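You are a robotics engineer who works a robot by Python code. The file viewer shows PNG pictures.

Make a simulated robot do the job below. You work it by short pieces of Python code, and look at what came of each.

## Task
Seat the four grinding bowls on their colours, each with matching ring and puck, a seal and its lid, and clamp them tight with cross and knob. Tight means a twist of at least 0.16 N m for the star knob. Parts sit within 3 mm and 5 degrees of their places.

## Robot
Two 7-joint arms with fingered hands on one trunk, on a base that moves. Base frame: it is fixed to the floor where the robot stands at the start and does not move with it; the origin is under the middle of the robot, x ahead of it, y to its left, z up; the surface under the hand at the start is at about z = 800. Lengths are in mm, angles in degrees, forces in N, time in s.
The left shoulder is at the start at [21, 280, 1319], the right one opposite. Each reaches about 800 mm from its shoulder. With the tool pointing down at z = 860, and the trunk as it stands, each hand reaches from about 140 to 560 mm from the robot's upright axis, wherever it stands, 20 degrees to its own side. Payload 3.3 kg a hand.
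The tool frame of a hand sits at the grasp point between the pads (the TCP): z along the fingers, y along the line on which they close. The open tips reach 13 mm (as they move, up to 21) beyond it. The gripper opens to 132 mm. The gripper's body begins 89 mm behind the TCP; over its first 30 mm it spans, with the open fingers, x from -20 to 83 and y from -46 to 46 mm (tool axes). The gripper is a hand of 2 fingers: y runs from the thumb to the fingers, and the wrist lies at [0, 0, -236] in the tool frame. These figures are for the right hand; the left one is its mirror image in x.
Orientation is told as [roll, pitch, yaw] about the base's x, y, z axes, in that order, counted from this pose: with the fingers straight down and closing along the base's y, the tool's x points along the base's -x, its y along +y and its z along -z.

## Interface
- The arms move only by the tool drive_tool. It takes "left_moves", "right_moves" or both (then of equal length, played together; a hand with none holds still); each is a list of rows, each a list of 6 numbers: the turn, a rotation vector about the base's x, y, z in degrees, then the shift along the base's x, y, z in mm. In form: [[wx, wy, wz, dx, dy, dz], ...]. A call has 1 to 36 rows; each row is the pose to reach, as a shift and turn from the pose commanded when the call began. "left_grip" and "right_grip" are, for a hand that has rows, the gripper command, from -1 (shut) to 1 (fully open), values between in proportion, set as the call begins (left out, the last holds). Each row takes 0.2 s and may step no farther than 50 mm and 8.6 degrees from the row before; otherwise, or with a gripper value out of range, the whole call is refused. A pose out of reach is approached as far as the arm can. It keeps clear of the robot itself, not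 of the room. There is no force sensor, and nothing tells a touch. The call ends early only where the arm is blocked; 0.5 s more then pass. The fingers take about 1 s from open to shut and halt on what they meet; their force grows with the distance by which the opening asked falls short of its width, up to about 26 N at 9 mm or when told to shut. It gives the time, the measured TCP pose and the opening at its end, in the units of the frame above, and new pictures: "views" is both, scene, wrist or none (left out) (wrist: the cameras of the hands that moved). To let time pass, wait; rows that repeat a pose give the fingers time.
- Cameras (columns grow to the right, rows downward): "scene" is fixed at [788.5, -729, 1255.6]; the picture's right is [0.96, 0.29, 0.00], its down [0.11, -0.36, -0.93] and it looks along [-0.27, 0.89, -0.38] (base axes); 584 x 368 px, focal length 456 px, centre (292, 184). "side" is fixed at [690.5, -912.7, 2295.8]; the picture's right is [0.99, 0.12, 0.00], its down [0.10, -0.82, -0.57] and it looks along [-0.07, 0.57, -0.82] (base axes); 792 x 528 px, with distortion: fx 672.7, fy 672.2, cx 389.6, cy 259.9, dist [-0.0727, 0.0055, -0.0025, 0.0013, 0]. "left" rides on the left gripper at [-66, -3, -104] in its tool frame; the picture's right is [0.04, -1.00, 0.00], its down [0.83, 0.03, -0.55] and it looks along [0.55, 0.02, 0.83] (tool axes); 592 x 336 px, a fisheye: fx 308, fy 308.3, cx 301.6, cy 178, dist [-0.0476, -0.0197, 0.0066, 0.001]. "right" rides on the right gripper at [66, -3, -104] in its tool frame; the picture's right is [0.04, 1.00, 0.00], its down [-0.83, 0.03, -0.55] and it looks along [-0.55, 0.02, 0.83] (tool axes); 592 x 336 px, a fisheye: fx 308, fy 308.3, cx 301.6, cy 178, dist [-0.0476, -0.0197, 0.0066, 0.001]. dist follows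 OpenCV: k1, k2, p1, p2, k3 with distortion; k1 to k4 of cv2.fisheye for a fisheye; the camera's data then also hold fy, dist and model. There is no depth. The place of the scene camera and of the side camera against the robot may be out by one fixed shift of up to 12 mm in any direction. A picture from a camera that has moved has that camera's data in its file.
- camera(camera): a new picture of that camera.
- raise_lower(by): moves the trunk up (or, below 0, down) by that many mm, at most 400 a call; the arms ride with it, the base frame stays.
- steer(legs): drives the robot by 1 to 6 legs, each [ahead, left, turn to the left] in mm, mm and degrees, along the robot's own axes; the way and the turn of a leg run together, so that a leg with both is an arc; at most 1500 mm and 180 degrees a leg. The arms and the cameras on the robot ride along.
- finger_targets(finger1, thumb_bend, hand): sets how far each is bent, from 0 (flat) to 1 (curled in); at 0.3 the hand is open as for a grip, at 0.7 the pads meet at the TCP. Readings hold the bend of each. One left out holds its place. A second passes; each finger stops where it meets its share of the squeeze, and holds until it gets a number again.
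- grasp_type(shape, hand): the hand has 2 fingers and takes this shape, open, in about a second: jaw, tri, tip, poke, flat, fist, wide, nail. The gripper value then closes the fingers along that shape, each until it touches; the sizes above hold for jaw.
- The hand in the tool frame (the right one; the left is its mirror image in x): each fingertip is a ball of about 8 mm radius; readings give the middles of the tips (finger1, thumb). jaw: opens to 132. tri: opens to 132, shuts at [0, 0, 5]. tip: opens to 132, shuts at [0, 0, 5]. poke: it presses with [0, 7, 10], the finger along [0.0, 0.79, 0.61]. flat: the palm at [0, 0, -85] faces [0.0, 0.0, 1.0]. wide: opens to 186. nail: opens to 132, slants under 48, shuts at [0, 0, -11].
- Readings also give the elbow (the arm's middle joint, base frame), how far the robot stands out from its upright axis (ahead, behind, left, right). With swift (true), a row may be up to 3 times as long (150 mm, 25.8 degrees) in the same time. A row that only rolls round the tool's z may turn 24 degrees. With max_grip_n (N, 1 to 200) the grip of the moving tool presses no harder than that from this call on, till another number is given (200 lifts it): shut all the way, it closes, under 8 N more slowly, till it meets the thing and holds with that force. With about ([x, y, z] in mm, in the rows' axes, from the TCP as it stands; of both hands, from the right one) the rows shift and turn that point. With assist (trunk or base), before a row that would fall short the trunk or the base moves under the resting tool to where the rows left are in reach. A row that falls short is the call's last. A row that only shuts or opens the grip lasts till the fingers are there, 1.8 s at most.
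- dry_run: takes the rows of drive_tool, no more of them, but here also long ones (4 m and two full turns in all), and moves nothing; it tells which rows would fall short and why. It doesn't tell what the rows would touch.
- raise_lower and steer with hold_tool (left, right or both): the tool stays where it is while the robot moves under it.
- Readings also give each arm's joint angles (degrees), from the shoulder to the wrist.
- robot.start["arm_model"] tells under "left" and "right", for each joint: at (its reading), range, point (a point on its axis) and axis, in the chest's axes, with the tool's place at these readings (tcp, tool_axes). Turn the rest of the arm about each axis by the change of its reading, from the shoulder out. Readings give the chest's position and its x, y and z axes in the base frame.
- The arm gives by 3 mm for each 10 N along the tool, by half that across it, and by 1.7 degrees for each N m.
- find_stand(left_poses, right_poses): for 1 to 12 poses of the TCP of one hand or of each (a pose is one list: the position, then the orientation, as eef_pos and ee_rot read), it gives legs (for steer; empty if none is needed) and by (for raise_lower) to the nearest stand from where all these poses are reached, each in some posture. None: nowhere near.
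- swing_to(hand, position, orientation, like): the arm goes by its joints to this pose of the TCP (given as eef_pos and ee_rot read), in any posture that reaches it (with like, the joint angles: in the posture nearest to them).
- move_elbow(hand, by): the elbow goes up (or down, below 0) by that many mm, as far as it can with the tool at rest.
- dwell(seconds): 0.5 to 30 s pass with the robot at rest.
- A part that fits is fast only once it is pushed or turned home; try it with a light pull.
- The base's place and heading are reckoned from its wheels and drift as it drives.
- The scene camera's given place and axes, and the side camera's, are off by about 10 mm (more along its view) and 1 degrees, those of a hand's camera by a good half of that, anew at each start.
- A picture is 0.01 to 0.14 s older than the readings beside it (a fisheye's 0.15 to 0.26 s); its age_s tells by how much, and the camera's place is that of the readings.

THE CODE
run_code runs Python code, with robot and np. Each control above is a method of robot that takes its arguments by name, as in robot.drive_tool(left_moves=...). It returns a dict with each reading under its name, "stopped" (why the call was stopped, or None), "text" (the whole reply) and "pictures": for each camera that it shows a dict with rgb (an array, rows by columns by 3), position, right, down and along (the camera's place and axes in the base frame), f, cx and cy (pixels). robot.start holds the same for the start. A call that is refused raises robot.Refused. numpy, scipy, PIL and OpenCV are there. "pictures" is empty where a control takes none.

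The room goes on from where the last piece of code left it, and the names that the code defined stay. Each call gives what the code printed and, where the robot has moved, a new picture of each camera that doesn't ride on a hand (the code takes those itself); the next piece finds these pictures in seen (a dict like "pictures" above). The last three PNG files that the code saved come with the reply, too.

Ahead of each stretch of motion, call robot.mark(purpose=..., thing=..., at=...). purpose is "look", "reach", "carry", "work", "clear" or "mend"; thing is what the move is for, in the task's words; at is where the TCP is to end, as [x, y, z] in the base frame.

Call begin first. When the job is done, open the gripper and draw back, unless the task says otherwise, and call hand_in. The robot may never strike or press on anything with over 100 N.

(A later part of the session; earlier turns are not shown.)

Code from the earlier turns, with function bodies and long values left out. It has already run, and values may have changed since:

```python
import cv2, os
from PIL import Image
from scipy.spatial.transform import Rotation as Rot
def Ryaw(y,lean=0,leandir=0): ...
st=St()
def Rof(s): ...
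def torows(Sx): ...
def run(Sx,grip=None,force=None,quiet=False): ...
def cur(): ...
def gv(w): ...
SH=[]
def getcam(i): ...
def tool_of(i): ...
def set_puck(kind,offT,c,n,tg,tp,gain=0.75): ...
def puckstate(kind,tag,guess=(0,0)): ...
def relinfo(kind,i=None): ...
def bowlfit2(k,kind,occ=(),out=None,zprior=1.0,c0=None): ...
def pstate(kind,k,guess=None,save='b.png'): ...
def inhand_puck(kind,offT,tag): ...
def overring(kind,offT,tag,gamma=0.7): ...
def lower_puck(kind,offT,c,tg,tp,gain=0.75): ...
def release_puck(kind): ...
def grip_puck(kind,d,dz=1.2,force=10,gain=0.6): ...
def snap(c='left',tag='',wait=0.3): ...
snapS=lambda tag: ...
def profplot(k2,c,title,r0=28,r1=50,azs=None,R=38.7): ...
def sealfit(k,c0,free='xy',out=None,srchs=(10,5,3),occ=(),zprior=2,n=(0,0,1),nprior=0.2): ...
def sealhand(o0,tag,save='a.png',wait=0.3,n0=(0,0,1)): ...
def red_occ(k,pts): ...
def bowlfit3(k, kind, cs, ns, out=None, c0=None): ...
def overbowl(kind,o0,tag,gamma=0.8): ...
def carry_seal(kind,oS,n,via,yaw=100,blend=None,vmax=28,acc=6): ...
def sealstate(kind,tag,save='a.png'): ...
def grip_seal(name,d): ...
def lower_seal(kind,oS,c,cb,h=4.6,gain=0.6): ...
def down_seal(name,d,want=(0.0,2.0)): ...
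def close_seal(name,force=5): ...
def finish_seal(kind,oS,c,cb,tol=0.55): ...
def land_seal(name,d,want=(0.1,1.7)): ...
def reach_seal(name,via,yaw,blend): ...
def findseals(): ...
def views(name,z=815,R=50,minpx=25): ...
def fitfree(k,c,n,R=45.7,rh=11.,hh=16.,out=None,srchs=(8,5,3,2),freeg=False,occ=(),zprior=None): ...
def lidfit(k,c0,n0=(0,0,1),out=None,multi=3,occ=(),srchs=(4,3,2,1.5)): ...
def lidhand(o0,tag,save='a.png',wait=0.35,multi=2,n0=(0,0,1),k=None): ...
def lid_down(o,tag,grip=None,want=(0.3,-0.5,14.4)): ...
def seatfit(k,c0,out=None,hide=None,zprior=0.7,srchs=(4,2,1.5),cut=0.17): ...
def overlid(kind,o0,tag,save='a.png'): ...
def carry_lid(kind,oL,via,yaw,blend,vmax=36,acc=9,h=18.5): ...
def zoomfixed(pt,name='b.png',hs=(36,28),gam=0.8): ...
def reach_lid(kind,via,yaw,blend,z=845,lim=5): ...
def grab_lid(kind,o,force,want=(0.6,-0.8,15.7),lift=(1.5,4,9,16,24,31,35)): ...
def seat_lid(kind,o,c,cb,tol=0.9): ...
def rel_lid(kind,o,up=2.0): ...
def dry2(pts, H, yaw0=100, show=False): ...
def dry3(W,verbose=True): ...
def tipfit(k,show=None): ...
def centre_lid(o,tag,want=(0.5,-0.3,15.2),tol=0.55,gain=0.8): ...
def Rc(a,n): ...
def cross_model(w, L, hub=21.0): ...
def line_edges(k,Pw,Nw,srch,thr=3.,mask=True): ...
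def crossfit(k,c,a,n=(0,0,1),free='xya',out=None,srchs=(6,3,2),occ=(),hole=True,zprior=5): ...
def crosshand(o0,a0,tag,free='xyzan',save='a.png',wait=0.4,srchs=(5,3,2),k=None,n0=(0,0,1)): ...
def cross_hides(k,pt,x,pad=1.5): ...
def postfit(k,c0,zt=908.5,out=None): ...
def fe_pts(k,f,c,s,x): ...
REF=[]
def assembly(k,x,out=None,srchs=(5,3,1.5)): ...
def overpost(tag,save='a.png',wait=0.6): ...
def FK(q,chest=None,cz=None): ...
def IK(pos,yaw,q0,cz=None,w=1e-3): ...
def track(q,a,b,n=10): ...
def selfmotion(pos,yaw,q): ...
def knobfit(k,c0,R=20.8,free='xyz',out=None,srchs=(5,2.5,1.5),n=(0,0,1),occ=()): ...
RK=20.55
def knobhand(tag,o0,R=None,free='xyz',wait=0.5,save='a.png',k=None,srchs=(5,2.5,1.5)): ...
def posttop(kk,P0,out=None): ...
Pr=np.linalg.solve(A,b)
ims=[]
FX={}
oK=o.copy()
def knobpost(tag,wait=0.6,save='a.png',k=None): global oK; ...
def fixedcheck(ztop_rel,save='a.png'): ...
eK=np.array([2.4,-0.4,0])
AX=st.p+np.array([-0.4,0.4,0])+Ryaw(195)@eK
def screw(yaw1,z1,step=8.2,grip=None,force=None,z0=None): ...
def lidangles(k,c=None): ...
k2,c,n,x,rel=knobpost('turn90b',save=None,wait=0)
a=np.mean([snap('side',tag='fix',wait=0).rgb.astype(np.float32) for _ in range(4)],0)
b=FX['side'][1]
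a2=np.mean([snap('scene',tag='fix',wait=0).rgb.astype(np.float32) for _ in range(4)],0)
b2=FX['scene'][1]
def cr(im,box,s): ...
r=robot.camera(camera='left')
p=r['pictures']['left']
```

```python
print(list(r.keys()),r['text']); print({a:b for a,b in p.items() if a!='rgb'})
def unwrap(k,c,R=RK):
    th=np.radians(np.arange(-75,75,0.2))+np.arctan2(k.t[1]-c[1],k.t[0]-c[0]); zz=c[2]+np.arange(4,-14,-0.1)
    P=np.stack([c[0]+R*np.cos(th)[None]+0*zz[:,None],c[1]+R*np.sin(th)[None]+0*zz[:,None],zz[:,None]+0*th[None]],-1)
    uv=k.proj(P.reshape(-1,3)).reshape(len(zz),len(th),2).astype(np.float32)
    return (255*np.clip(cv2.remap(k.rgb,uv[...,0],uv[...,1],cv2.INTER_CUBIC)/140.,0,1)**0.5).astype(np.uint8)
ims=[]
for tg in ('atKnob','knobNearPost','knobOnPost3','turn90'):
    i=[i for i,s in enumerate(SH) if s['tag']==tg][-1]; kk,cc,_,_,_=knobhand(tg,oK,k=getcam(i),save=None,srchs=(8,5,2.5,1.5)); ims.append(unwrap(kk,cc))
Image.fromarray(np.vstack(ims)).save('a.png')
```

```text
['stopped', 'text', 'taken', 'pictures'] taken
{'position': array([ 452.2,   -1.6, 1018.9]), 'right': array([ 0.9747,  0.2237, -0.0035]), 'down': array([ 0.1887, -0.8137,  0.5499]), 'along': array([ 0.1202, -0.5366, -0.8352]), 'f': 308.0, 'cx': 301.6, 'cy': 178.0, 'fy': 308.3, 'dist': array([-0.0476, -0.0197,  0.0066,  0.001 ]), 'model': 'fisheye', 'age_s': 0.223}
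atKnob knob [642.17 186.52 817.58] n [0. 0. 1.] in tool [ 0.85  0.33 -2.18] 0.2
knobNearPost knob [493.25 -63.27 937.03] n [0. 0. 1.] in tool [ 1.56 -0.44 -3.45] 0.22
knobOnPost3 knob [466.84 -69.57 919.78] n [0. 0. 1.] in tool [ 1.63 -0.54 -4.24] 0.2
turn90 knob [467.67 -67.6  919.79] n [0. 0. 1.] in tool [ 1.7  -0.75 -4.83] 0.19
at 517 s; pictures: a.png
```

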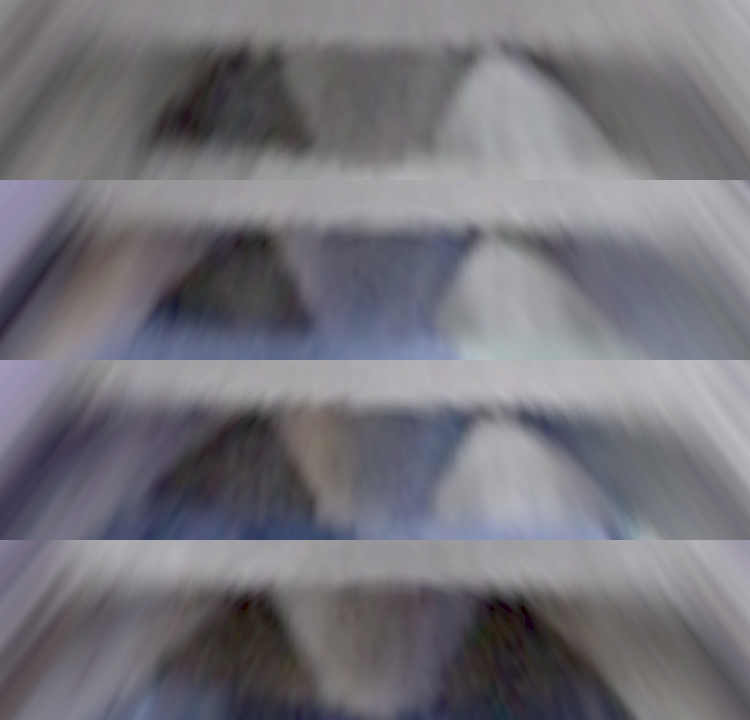

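```python
def screw(yaw1,z1,step=8.3,grip=None,force=None,z0=None):
    y0=st.yaw; n=max(int(np.ceil(abs(yaw1-y0)/step-1.3)),0); f=np.r_[0.55,np.ones(n),0.55,0.2].cumsum(); f/=f[-1]
    z0=st.p[2] if z0 is None else z0
    Sx=[]
    for s in f:
        y=y0+(yaw1-y0)*s; p=AX-Ryaw(y)@eK; Sx.append([p[0],p[1],z0+(z1-z0)*s,y,0,0])
    Sx=np.array(Sx); t=robot.dry_run(left_moves=torows(Sx[:36]))['text'].split('\n')[0]
    if 'every row' not in t: print(t,Sx[:,3].round()); raise RuntimeError('dry')
    return run(Sx,grip=grip,force=force)
print(st.r["left joints allow a turn about the tool's z of"])
r=screw(-115,910.8); print(r["left joints allow a turn about the tool's z of"])
k,c,n,x,rel=knobpost('turn310',save='c.png'); fixedcheck(rel[2]); Image.fromarray(unwrap(k,c)).save('b.png')
```

```text
[250.0, -120.0]
t 523.4 pos [467.9, -72.8, 913.0] err [ 0.5 -2.2  2.2] rot [0.2, -0.1, -114.6] gap 38.9 tips [[-0.1, 26.2, 4.9], [-0.2, -27.6, 3.9]] q [68, 26, -127, 95, -45, -24, -145] elb [617, -46, 1358] chest [202.5, 169.6, 1472.7]
[30.0, -350.0]
turn310 knob [467.18 -69.22 917.78] n [-0.012 -0.011  1.   ] in tool [ 2.54 -0.52 -4.17] 0.26
  cross [467.99 -67.89 894.29  35.4 ] 123 0.15 | free n [467.98 -67.62 893.51] [-0.012  0.003] | knob top - post top [-0.72 -0.82  8.94] bottom over cross 6.49
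scene blue edges -19.6 -0.79 20.5 2.02
side blue edges -21.5 -0.29 21.0 1.27
at 523 s; pictures: scene, side, c.png, a.png, b.png
```

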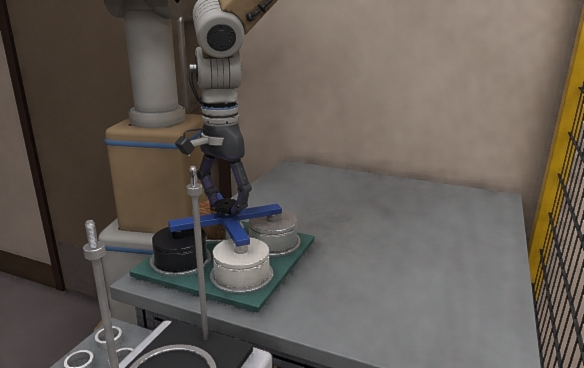

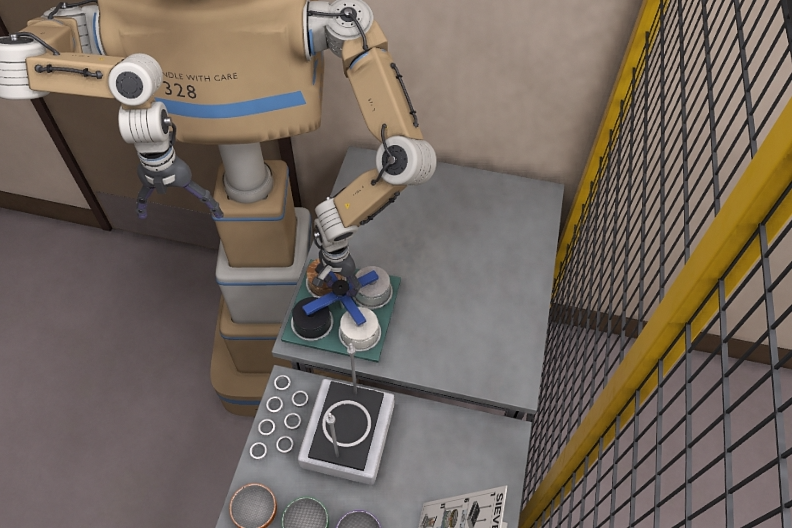

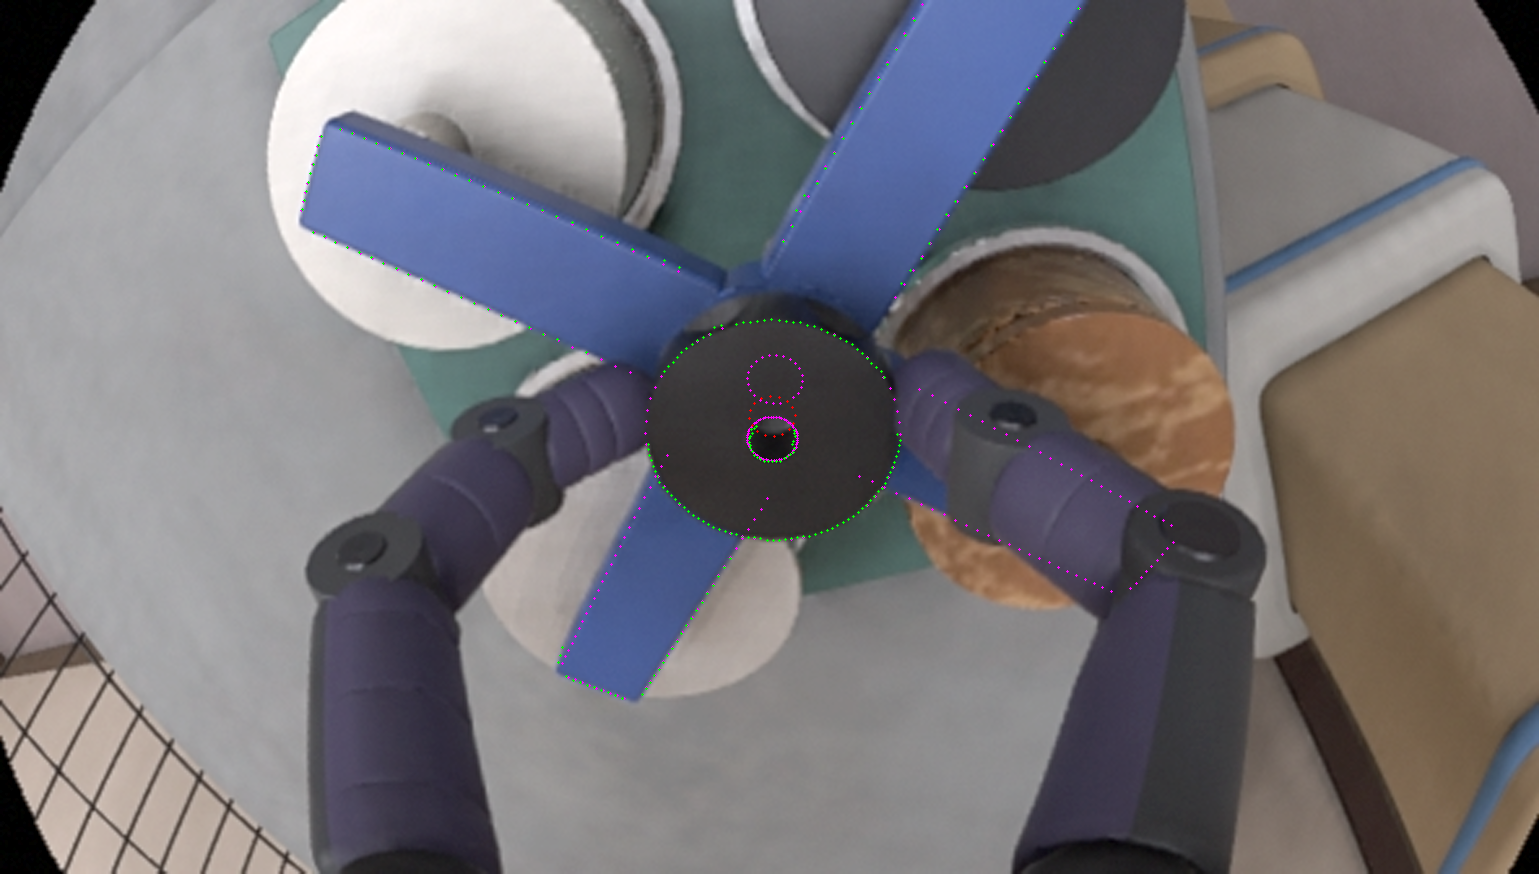

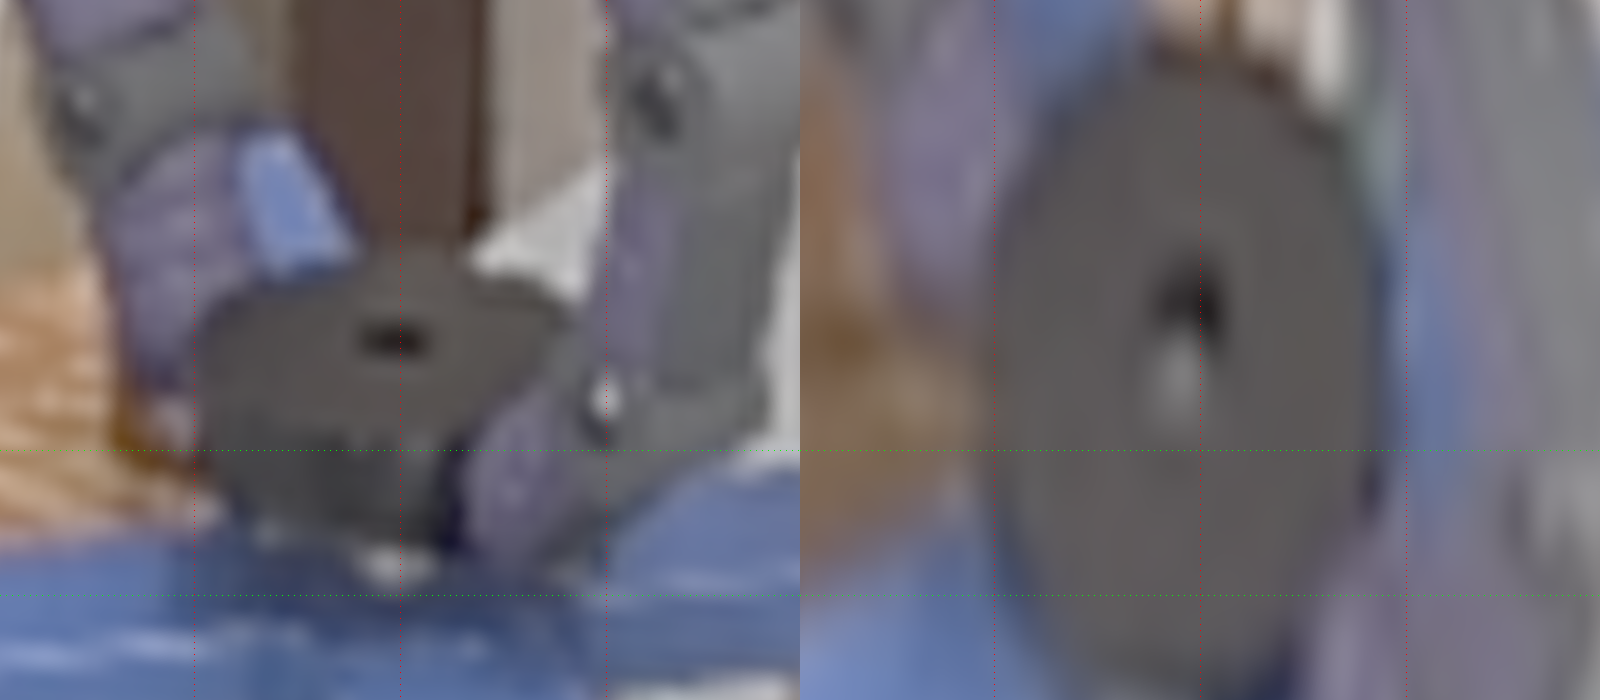

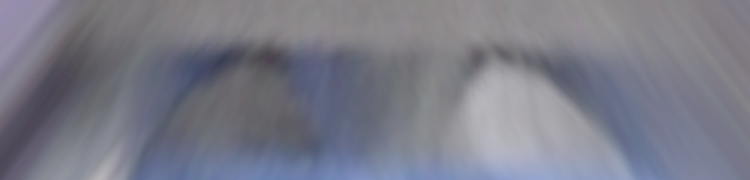

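```python
AXc=np.array([468.2,-69.2])
def rollrows(p,y0,y1,step):
    n=max(int(np.ceil(abs(y1-y0)/step-1.35)),0); f=np.r_[0.6,np.ones(n),0.55,0.2].cumsum(); f/=f[-1]
    return [np.r_[p,y0+(y1-y0)*s,0,0] for s in f]
def windback(z,y1,xy=None):
    xy=AXc if xy is None else xy; p=np.r_[xy,z]
    Sx=np.array([np.r_[p,st.yaw+8,0,0]]+rollrows(p,st.yaw+8,y1,23.5)); t=robot.dry_run(left_moves=torows(Sx))['text'].split('\n')[0]
    if 'every row' not in t: print(t,Sx[:,3].round()); raise RuntimeError('dry')
    robot.mark(purpose='reach',thing='star knob',at=p.tolist())
    r=run([cur()],grip=gv(56),force=200,quiet=True)
    if r['left_finger_gap']<48: print('gap',r['left_finger_gap']); run([cur()],grip=gv(56),quiet=True)
    return run(Sx)
RK=20.55
def look(tag,save='c.png'):
    k,c,n,x,rel=knobpost(tag,save=save,wait=0); tp,tR=tool_of(k.id); op=tR.T@(x[:3]+Pr-tp); print('  post top in tool',op.round(2),'cross top in tool z',(tR.T@(x[:3]-tp))[2].round(2)); return k,c,n,x,rel,op
r=windback(914.3,212); print(r["left joints allow a turn about the tool's z of"])
oK=np.array([-0.5,-0.3,-2]); k,c,n,x,rel,op=look('back1'); Image.fromarray(unwrap(k,c)).save('b.png'); fixedcheck(rel[2])
```

```text
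left hand would fall short: row 14, 15, 16 (row 14: joint 3, 7 at its end (1 is at the shoulder); short by 2.0 mm and 33.0 degrees; another posture of the arm reaches the last pose; with assist the robot looks for a place from which the rows are in reach) [-107.  -94.  -71.  -49.  -27.   -5.   17.   40.   62.   84.  106.  129.
  151.  173.  195.  208.  212.]
Traceback (most recent call last):
  File "code289", line 17, in <module>
    r=windback(914.3,212); print(r["left joints allow a turn about the tool's z of"])
  File "code289", line 9, in windback
    if 'every row' not in t: print(t,Sx[:,3].round()); raise RuntimeError('dry')
                                                       ^^^^^^^^^^^^^^^^^^^^^^^^^
RuntimeError: dry
at 523 s; pictures: scene, side
```

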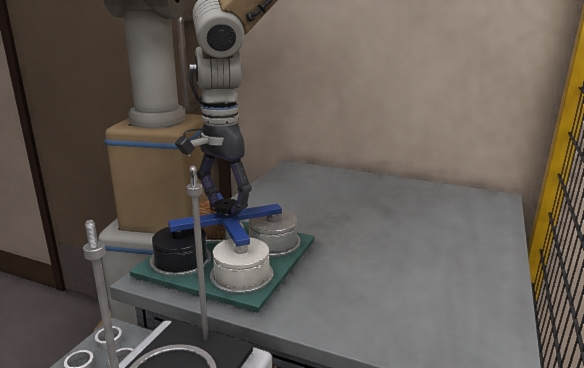

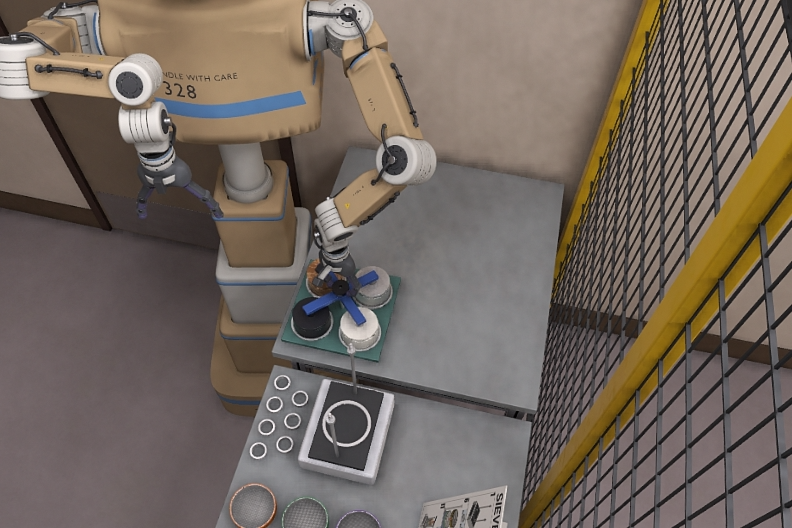

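```python
p=np.r_[AXc,914.3]
for y1,step in [(212,12),(190,12),(190,23.5),(160,23.5),(130,23.5),(100,23.5)]:
    Sx=np.array([np.r_[p,st.yaw+8,0,0]]+rollrows(p,st.yaw+8,y1,step)); print(y1,step,Sx[:,3].round().astype(int).tolist(),robot.dry_run(left_moves=torows(Sx))['text'].split('\n')[0])
print(np.array(torows(np.array(rollrows(p,st.yaw+8,212,23.5))))[:,:3])
```

```text
212 12 [-107, -100, -88, -77, -65, -53, -42, -30, -18, -7, 5, 17, 28, 40, 52, 63, 75, 87, 98, 110, 122, 133, 145, 157, 168, 180, 192, 203, 210, 212] left hand would fall short: row 24, 25, 26, 27, 28 (row 24: joint 3, 7 at its end (1 is at the shoulder); short by 1.0 mm and 49.0 degrees; another posture of the arm reaches the last pose; with assist the robot looks for a place from which the rows are in reach)
190 12 [-107, -100, -88, -77, -65, -53, -41, -30, -18, -6, 5, 17, 29, 41, 52, 64, 76, 87, 99, 111, 123, 134, 146, 158, 169, 181, 188, 190] left hand would fall short: row 24, 25, 26, 27, 28 (row 24: joint 3, 7 at its end (1 is at the shoulder); short by 2.0 mm and 48.0 degrees; another posture of the arm reaches the last pose; with assist the robot looks for a place from which the rows are in reach)
190 23.5 [-107, -94, -71, -49, -27, -5, 18, 40, 62, 84, 107, 129, 151, 173, 186, 190] left hand would fall short: row 14, 15, 16 (row 14: joint 3, 7 at its end (1 is at the shoulder); short by 1.0 mm and 33.0 degrees; another posture of the arm reaches the last pose; with assist the robot looks for a place from which the rows are in reach)
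160 23.5 [-107, -94, -72, -51, -29, -8, 14, 36, 57, 79, 101, 122, 144, 156, 160] left hand would fall short: row 14, 15 (row 14: joint 3, 7 at its end (1 is at the shoulder); short by 1.0 mm and 50.0 degrees; another posture of the arm reaches the last pose; with assist the robot looks for a place from which the rows are in reach)
130 23.5 [-107, -93, -70, -47, -25, -2, 21, 44, 67, 90, 113, 125, 130] every row is in reach
100 23.5 [-107, -94, -72, -49, -27, -5, 17, 39, 61, 83, 96, 100] every row is in reach
[[  0.      0.     21.338]
 [  0.      0.     43.568]
 [  0.      0.     65.798]
 [  0.      0.     88.028]
 [  0.      0.    110.258]
 [  0.      0.    132.488]
 [  0.      0.    154.718]
 [  0.      0.    176.948]
 [  0.      0.    199.178]
 [  0.      0.    221.408]
 [  0.      0.    243.638]
 [  0.      0.    265.868]
 [  0.      0.    -71.902]
 [  0.      0.    -49.672]
 [  0.      0.    -37.446]
 [  0.      0.    -33.   ]]
at 523 s; pictures: scene, side
```

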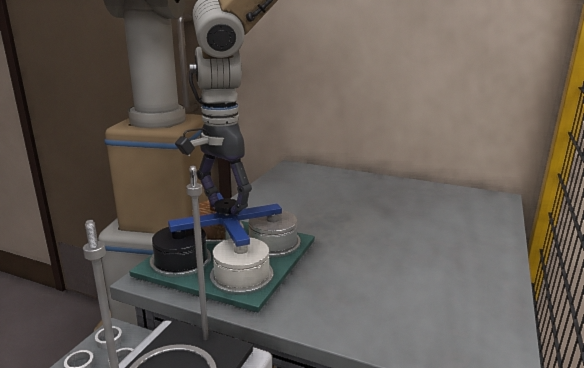

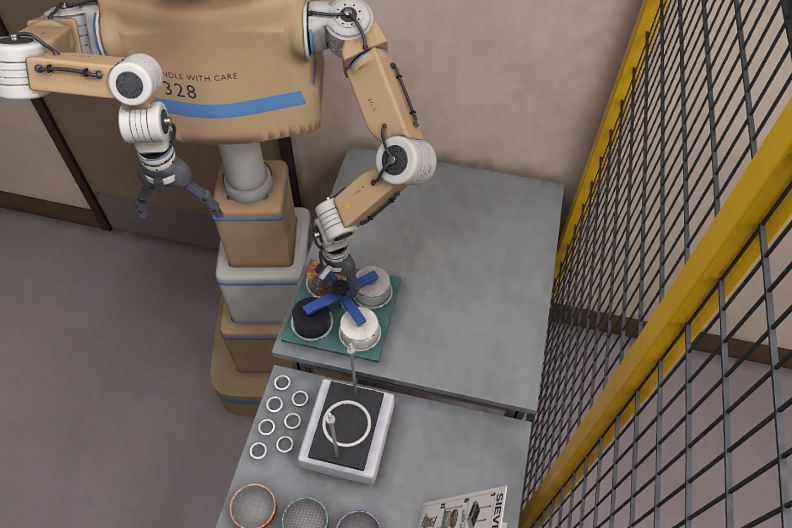

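```python
def torows(Sx):
    rows=[]; prev=np.zeros(3)
    for s in Sx:
        rv=np.degrees(Rot.from_matrix(Rof(s)@st.R.T).as_rotvec()); n=np.linalg.norm(rv)
        if n>1e-6:
            alt=rv*(n-360)/n
            if np.linalg.norm(alt-prev)<np.linalg.norm(rv-prev): rv=alt
        prev=rv; rows.append([*rv,*(s[:3]-st.p)])
    return np.round(rows,3).tolist()
print(np.array(torows(np.array(rollrows(p,st.yaw+8,212,23.5))))[-5:,:3])
r=windback(914.3,212); print(r["left joints allow a turn about the tool's z of"])
oK=np.array([-0.5,-0.3,-2]); k,c,n,x,rel,op=look('back1'); Image.fromarray(unwrap(k,c)).save('b.png'); fixedcheck(rel[2])
```

```text
[[  0.      0.    265.868]
 [ -0.     -0.    288.098]
 [ -0.     -0.    310.328]
 [ -0.     -0.    322.554]
 [ -0.     -0.    327.   ]]
t 528.1 pos [469.0, -70.9, 915.3] err [ 0.8 -1.7  1. ] rot [-0.4, -0.2, -148.0] gap 56.7 tips [[-0.8, 36.1, 4.8], [-0.5, -37.3, 4.2]] q [28, 31, -58, 90, -78, -49, 153] elb [623, 61, 1250] chest [202.4, 170.8, 1471.2]
[360.0, -20.0]
back1 knob [466.26 -70.64 919.16] n [-0.     0.005  1.   ] in tool [-1.19 -0.76 -3.3 ] 0.24
  cross [467.66 -69.58 894.55  39.84] 153 0.47 | free n [467.68 -69.69 894.69] [ 0.004 -0.002] | knob top - post top [-1.31 -0.55 10.05] bottom over cross 7.6
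  post top in tool [ 0.23 -0.47  6.75] cross top in tool z 21.3
scene blue edges -19.5 -1.39 20.6 3.6
side blue edges -21.2 -0.21 24.9 0.49
at 528 s; pictures: scene, side, c.png, b.png, a.png
```

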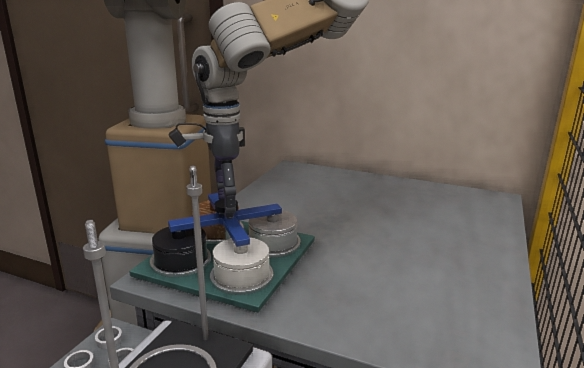

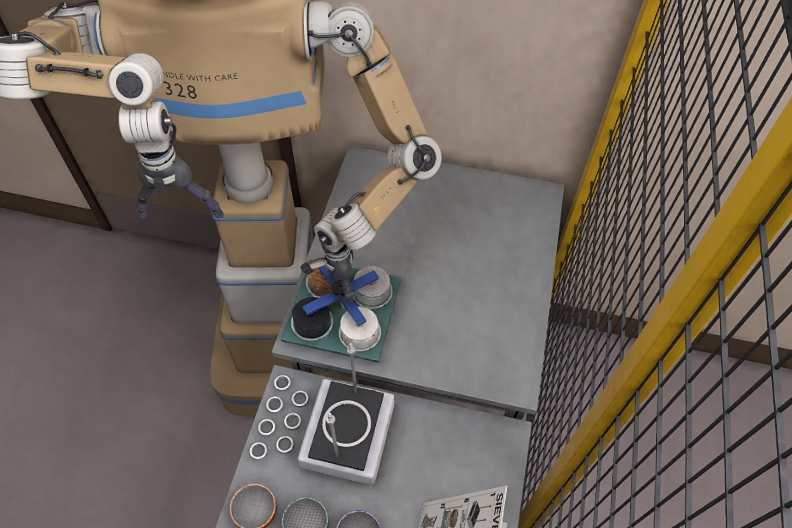

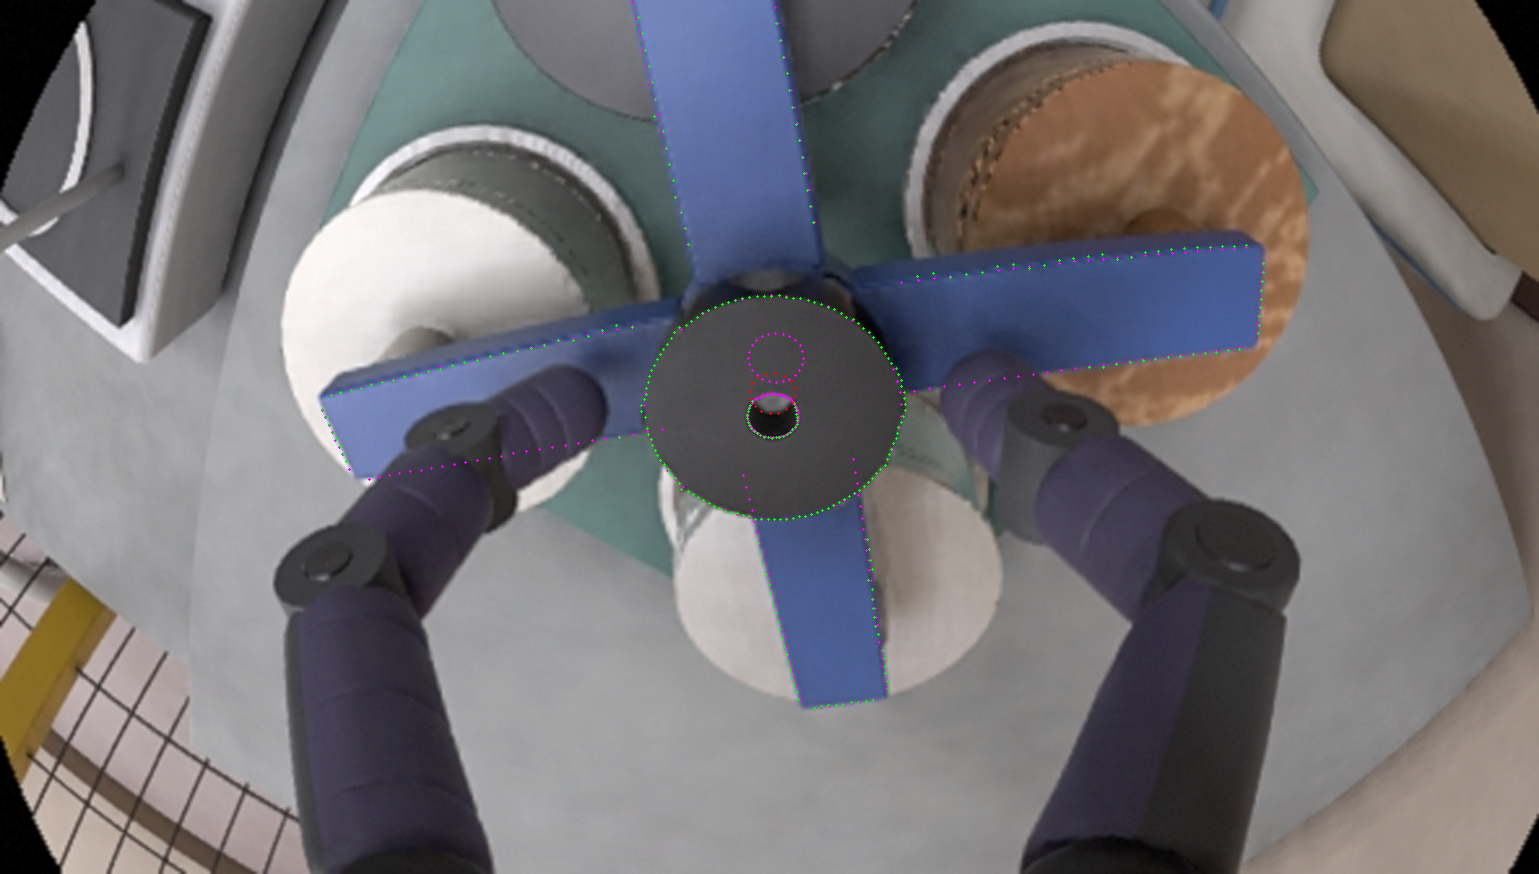

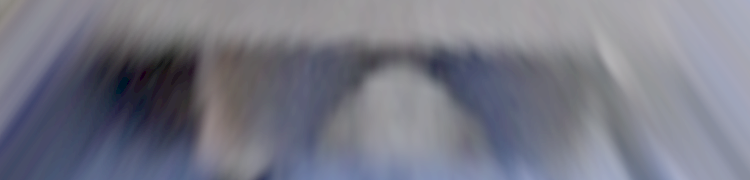

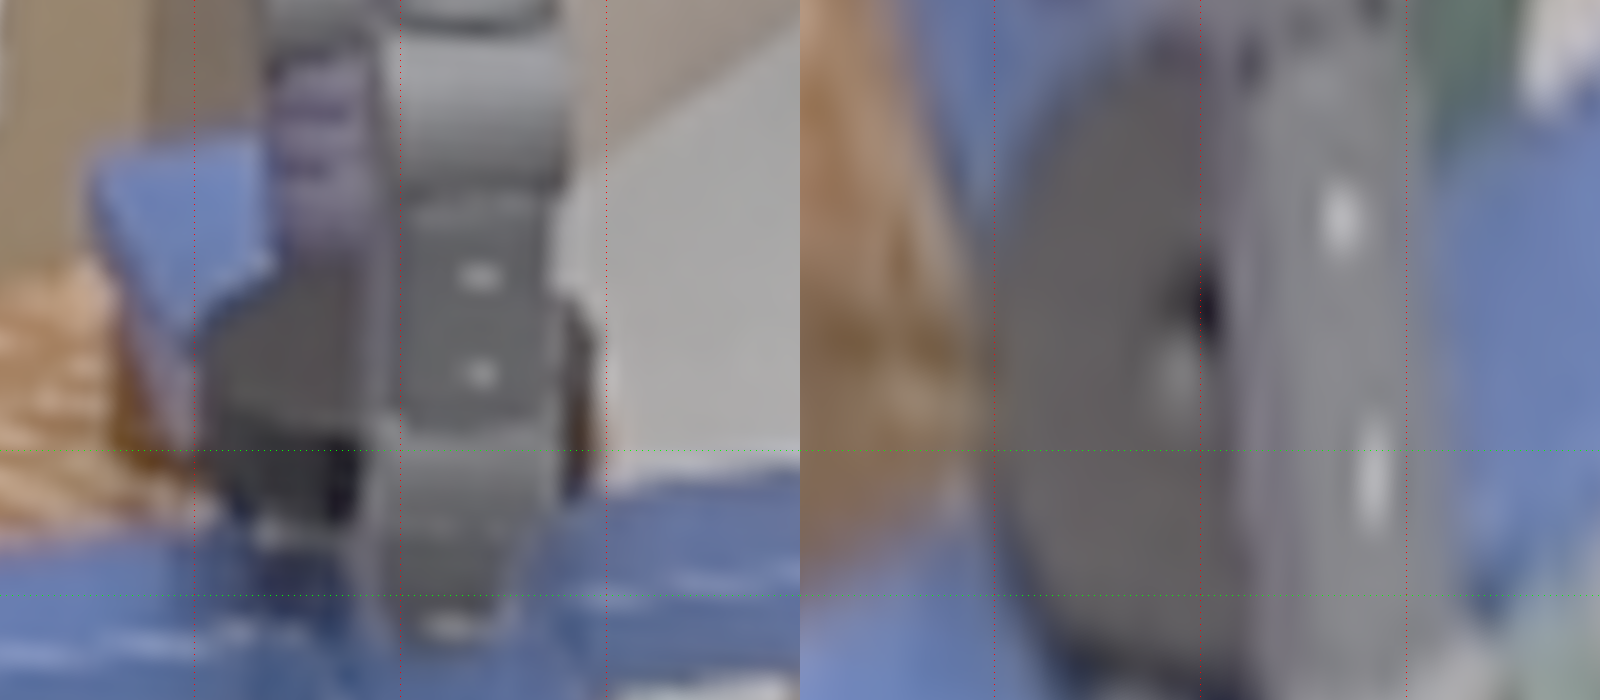

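```python
def stroke(y1,force=12,step=20,tag='s'):
    Sx=np.array(rollrows(st.p,st.yaw,y1,step)); t=robot.dry_run(left_moves=torows(Sx[:36]))['text'].split('\n')[0]
    if 'every row' not in t: print(t,Sx[:,3].round()); raise RuntimeError('dry')
    robot.mark(purpose='work',thing='star knob',at=st.p.tolist())
    run([cur()],grip=-1,force=force)
    k0,c0,n,x,rel,op=look(tag+'a',save=None); u0=unwrap(k0,c0)
    r=run(Sx); k,c,n,x,rel,op=look(tag+'b'); Image.fromarray(np.vstack([u0,unwrap(k,c)])).save('b.png'); fixedcheck(rel[2])
    return r
r=stroke(-135,tag='s2'); print(r["left joints allow a turn about the tool's z of"])
```

```text
t 529.4 pos [468.8, -70.7, 915.0] err [ 0.6 -1.5  0.7] rot [-0.2, 0.0, -148.1] gap 39.6 tips [[0.0, 26.7, 4.7], [0.3, -27.1, 4.4]] q [28, 31, -58, 90, -78, -49, 153] elb [623, 61, 1250] chest [202.3, 170.7, 1471.2]
s2a knob [468.48 -69.81 917.46] n [-0.001  0.002  1.   ] in tool [-0.62 -1.18 -2.75] 0.23
  cross [469.9  -68.83 892.94  37.36] 151 0.45 | free n [469.92 -68.91 893.07] [ 0.004 -0.001] | knob top - post top [-1.33 -0.46  9.97] bottom over cross 7.52
  post top in tool [ 0.78 -0.81  7.22] cross top in tool z 21.77
t 533.6 pos [466.8, -69.9, 914.2] err [-1.4 -0.7 -0.1] rot [0.0, 0.0, -135.1] gap 39.4 tips [[0.0, 26.7, 4.7], [0.3, -27.1, 4.4]] q [71, 25, -131, 97, -42, -22, -163] elb [612, -56, 1364] chest [202.4, 169.7, 1470.5]
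s2b knob [466.9  -68.97 915.67] n [-0.001 -0.001  1.   ] in tool [-0.26 -0.68 -2.36] 0.21
  cross [467.94 -67.96 892.64  35.28] 146 0.33 | free n [467.97 -68.   892.72] [ 0.003 -0.001] | knob top - post top [-0.95 -0.49  8.48] bottom over cross 6.03
  post top in tool [ 0.75 -0.35  6.11] cross top in tool z 20.66
scene blue edges -20.5 -1.25 24.9 1.16
side blue edges -21.8 -0.48 20.5 0.35
[10.0, -360.0]
at 534 s; pictures: scene, side, c.png, b.png, a.png
```

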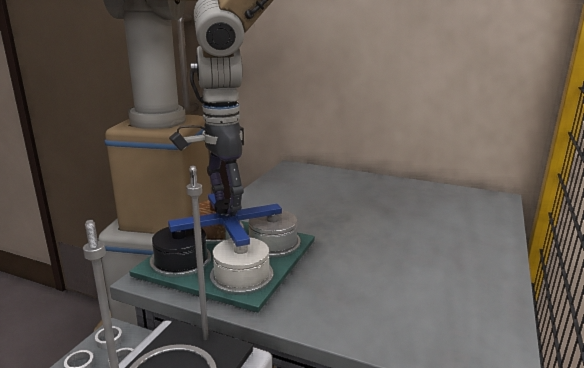

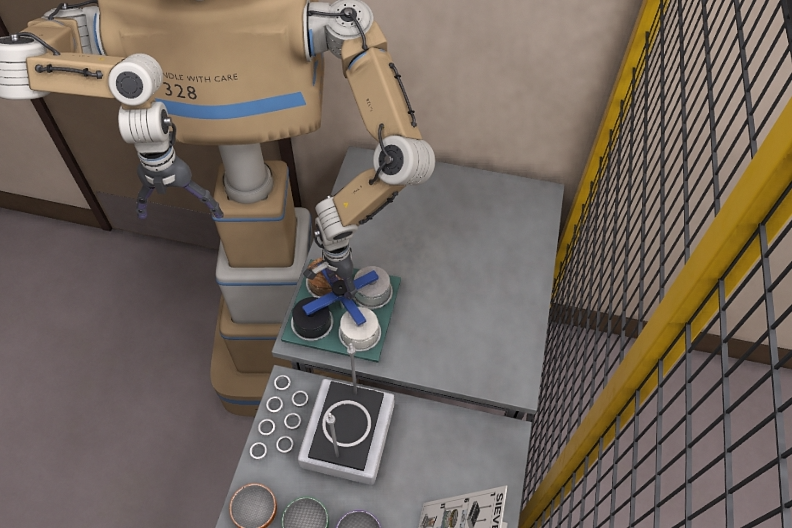

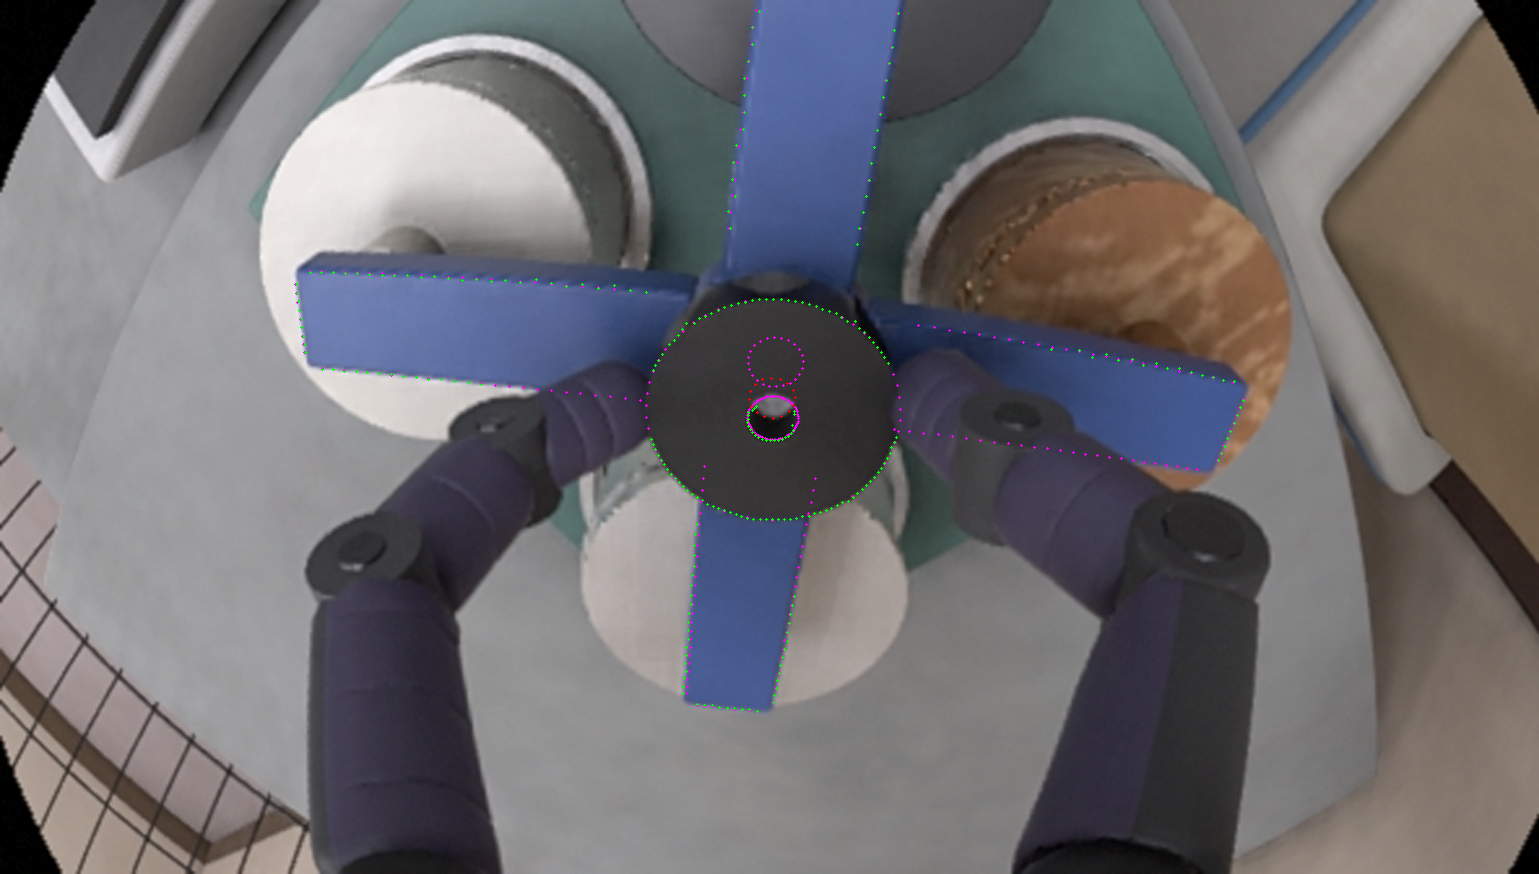

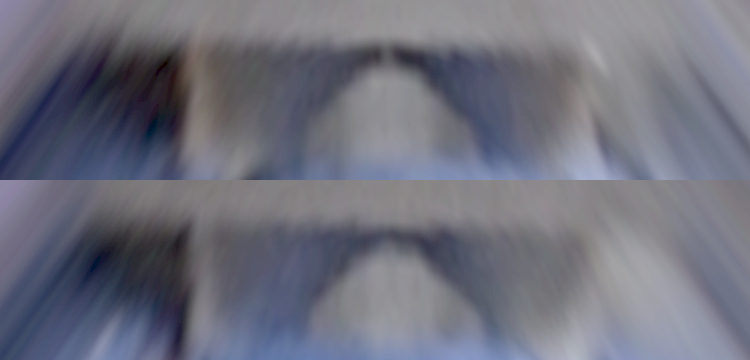

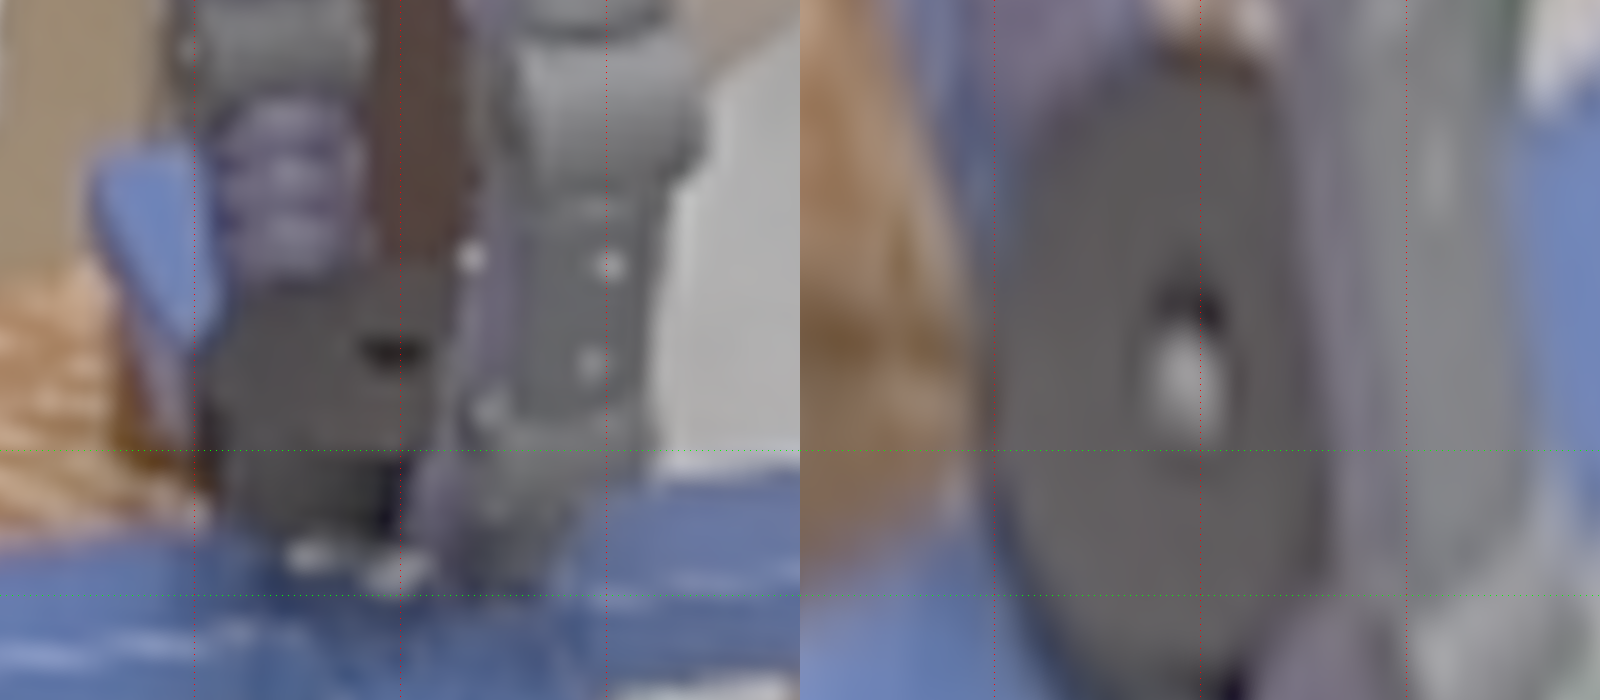

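```python
def windback(z,y1,xy=None):
    xy=AXc if xy is None else xy; p=np.r_[xy,z]
    Sx=np.array([np.r_[p,st.yaw+8,0,0]]+rollrows(p,st.yaw+8,y1,23.5)); t=robot.dry_run(left_moves=torows(Sx))['text'].split('\n')[0]
    if 'every row' not in t: print(t,Sx[:,3].round()); raise RuntimeError('dry')
    robot.mark(purpose='clear',thing='star knob',at=st.p.tolist())
    r=run([cur()],grip=gv(54),force=200,quiet=True)
    if r['left_finger_gap']<47: print('gap',r['left_finger_gap']); run([cur()],grip=gv(54),quiet=True)
    robot.mark(purpose='reach',thing='star knob',at=p.tolist())
    return run(Sx)
windback(913.3,212); r=stroke(-135,tag='s3')
```

```text
t 538.6 pos [468.9, -70.5, 914.4] err [ 0.7 -1.3  1.1] rot [-0.2, 0.0, -147.8] gap 53.6 tips [[-0.4, 34.8, 5.5], [0.3, -35.2, 4.8]] q [28, 31, -58, 90, -78, -49, 153] elb [624, 65, 1248] chest [203.2, 170.3, 1472.4]
t 540.0 pos [468.5, -68.6, 913.4] err [0.3 0.6 0.1] rot [-0.3, 0.2, -148.2] gap 37.8 tips [[-0.1, 25.6, 5.3], [-0.4, -27.0, 3.9]] q [28, 31, -58, 90, -77, -49, 153] elb [625, 64, 1249] chest [203.3, 170.2, 1472.4]
s3a knob [467.07 -69.79 917.21] n [ 0.003 -0.002  1.   ] in tool [-1.07 -0.29 -3.39] 0.22
  cross [468.46 -68.86 893.86  37.38] 150 0.44 | free n [468.46 -68.93 893.97] [ 0.003 -0.001] | knob top - post top [-1.31 -0.41  8.8 ] bottom over cross 6.35
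  post top in tool [0.25 0.07 5.42] cross top in tool z 19.97
t 544.3 pos [468.2, -68.6, 912.9] err [ 0.   0.6 -0.4] rot [0.0, 0.1, -134.8] gap 36.7 tips [[-0.3, 26.7, 4.9], [-0.1, -26.6, 3.9]] q [71, 25, -131, 96, -42, -22, -162] elb [608, -56, 1362] chest [202.2, 169.8, 1470.6]
s3b knob [468.44 -70.63 916.58] n [ 0.006 -0.003  1.   ] in tool [-0.73  0.21 -2.68] 0.26
  cross [469.27 -69.54 894.7   37.4 ] 146 0.35 | free n [469.33 -69.6  894.77] [ 0.003 -0.001] | knob top - post top [-0.74 -0.58  7.32] bottom over cross 4.87
  post top in tool [0.21 0.34 4.65] cross top in tool z 19.2
scene blue edges -21.1 -1.12 24.9 1.5
side blue edges -21.1 -0.19 16.0 0.32
at 544 s; pictures: scene, side, c.png, b.png, a.png
```

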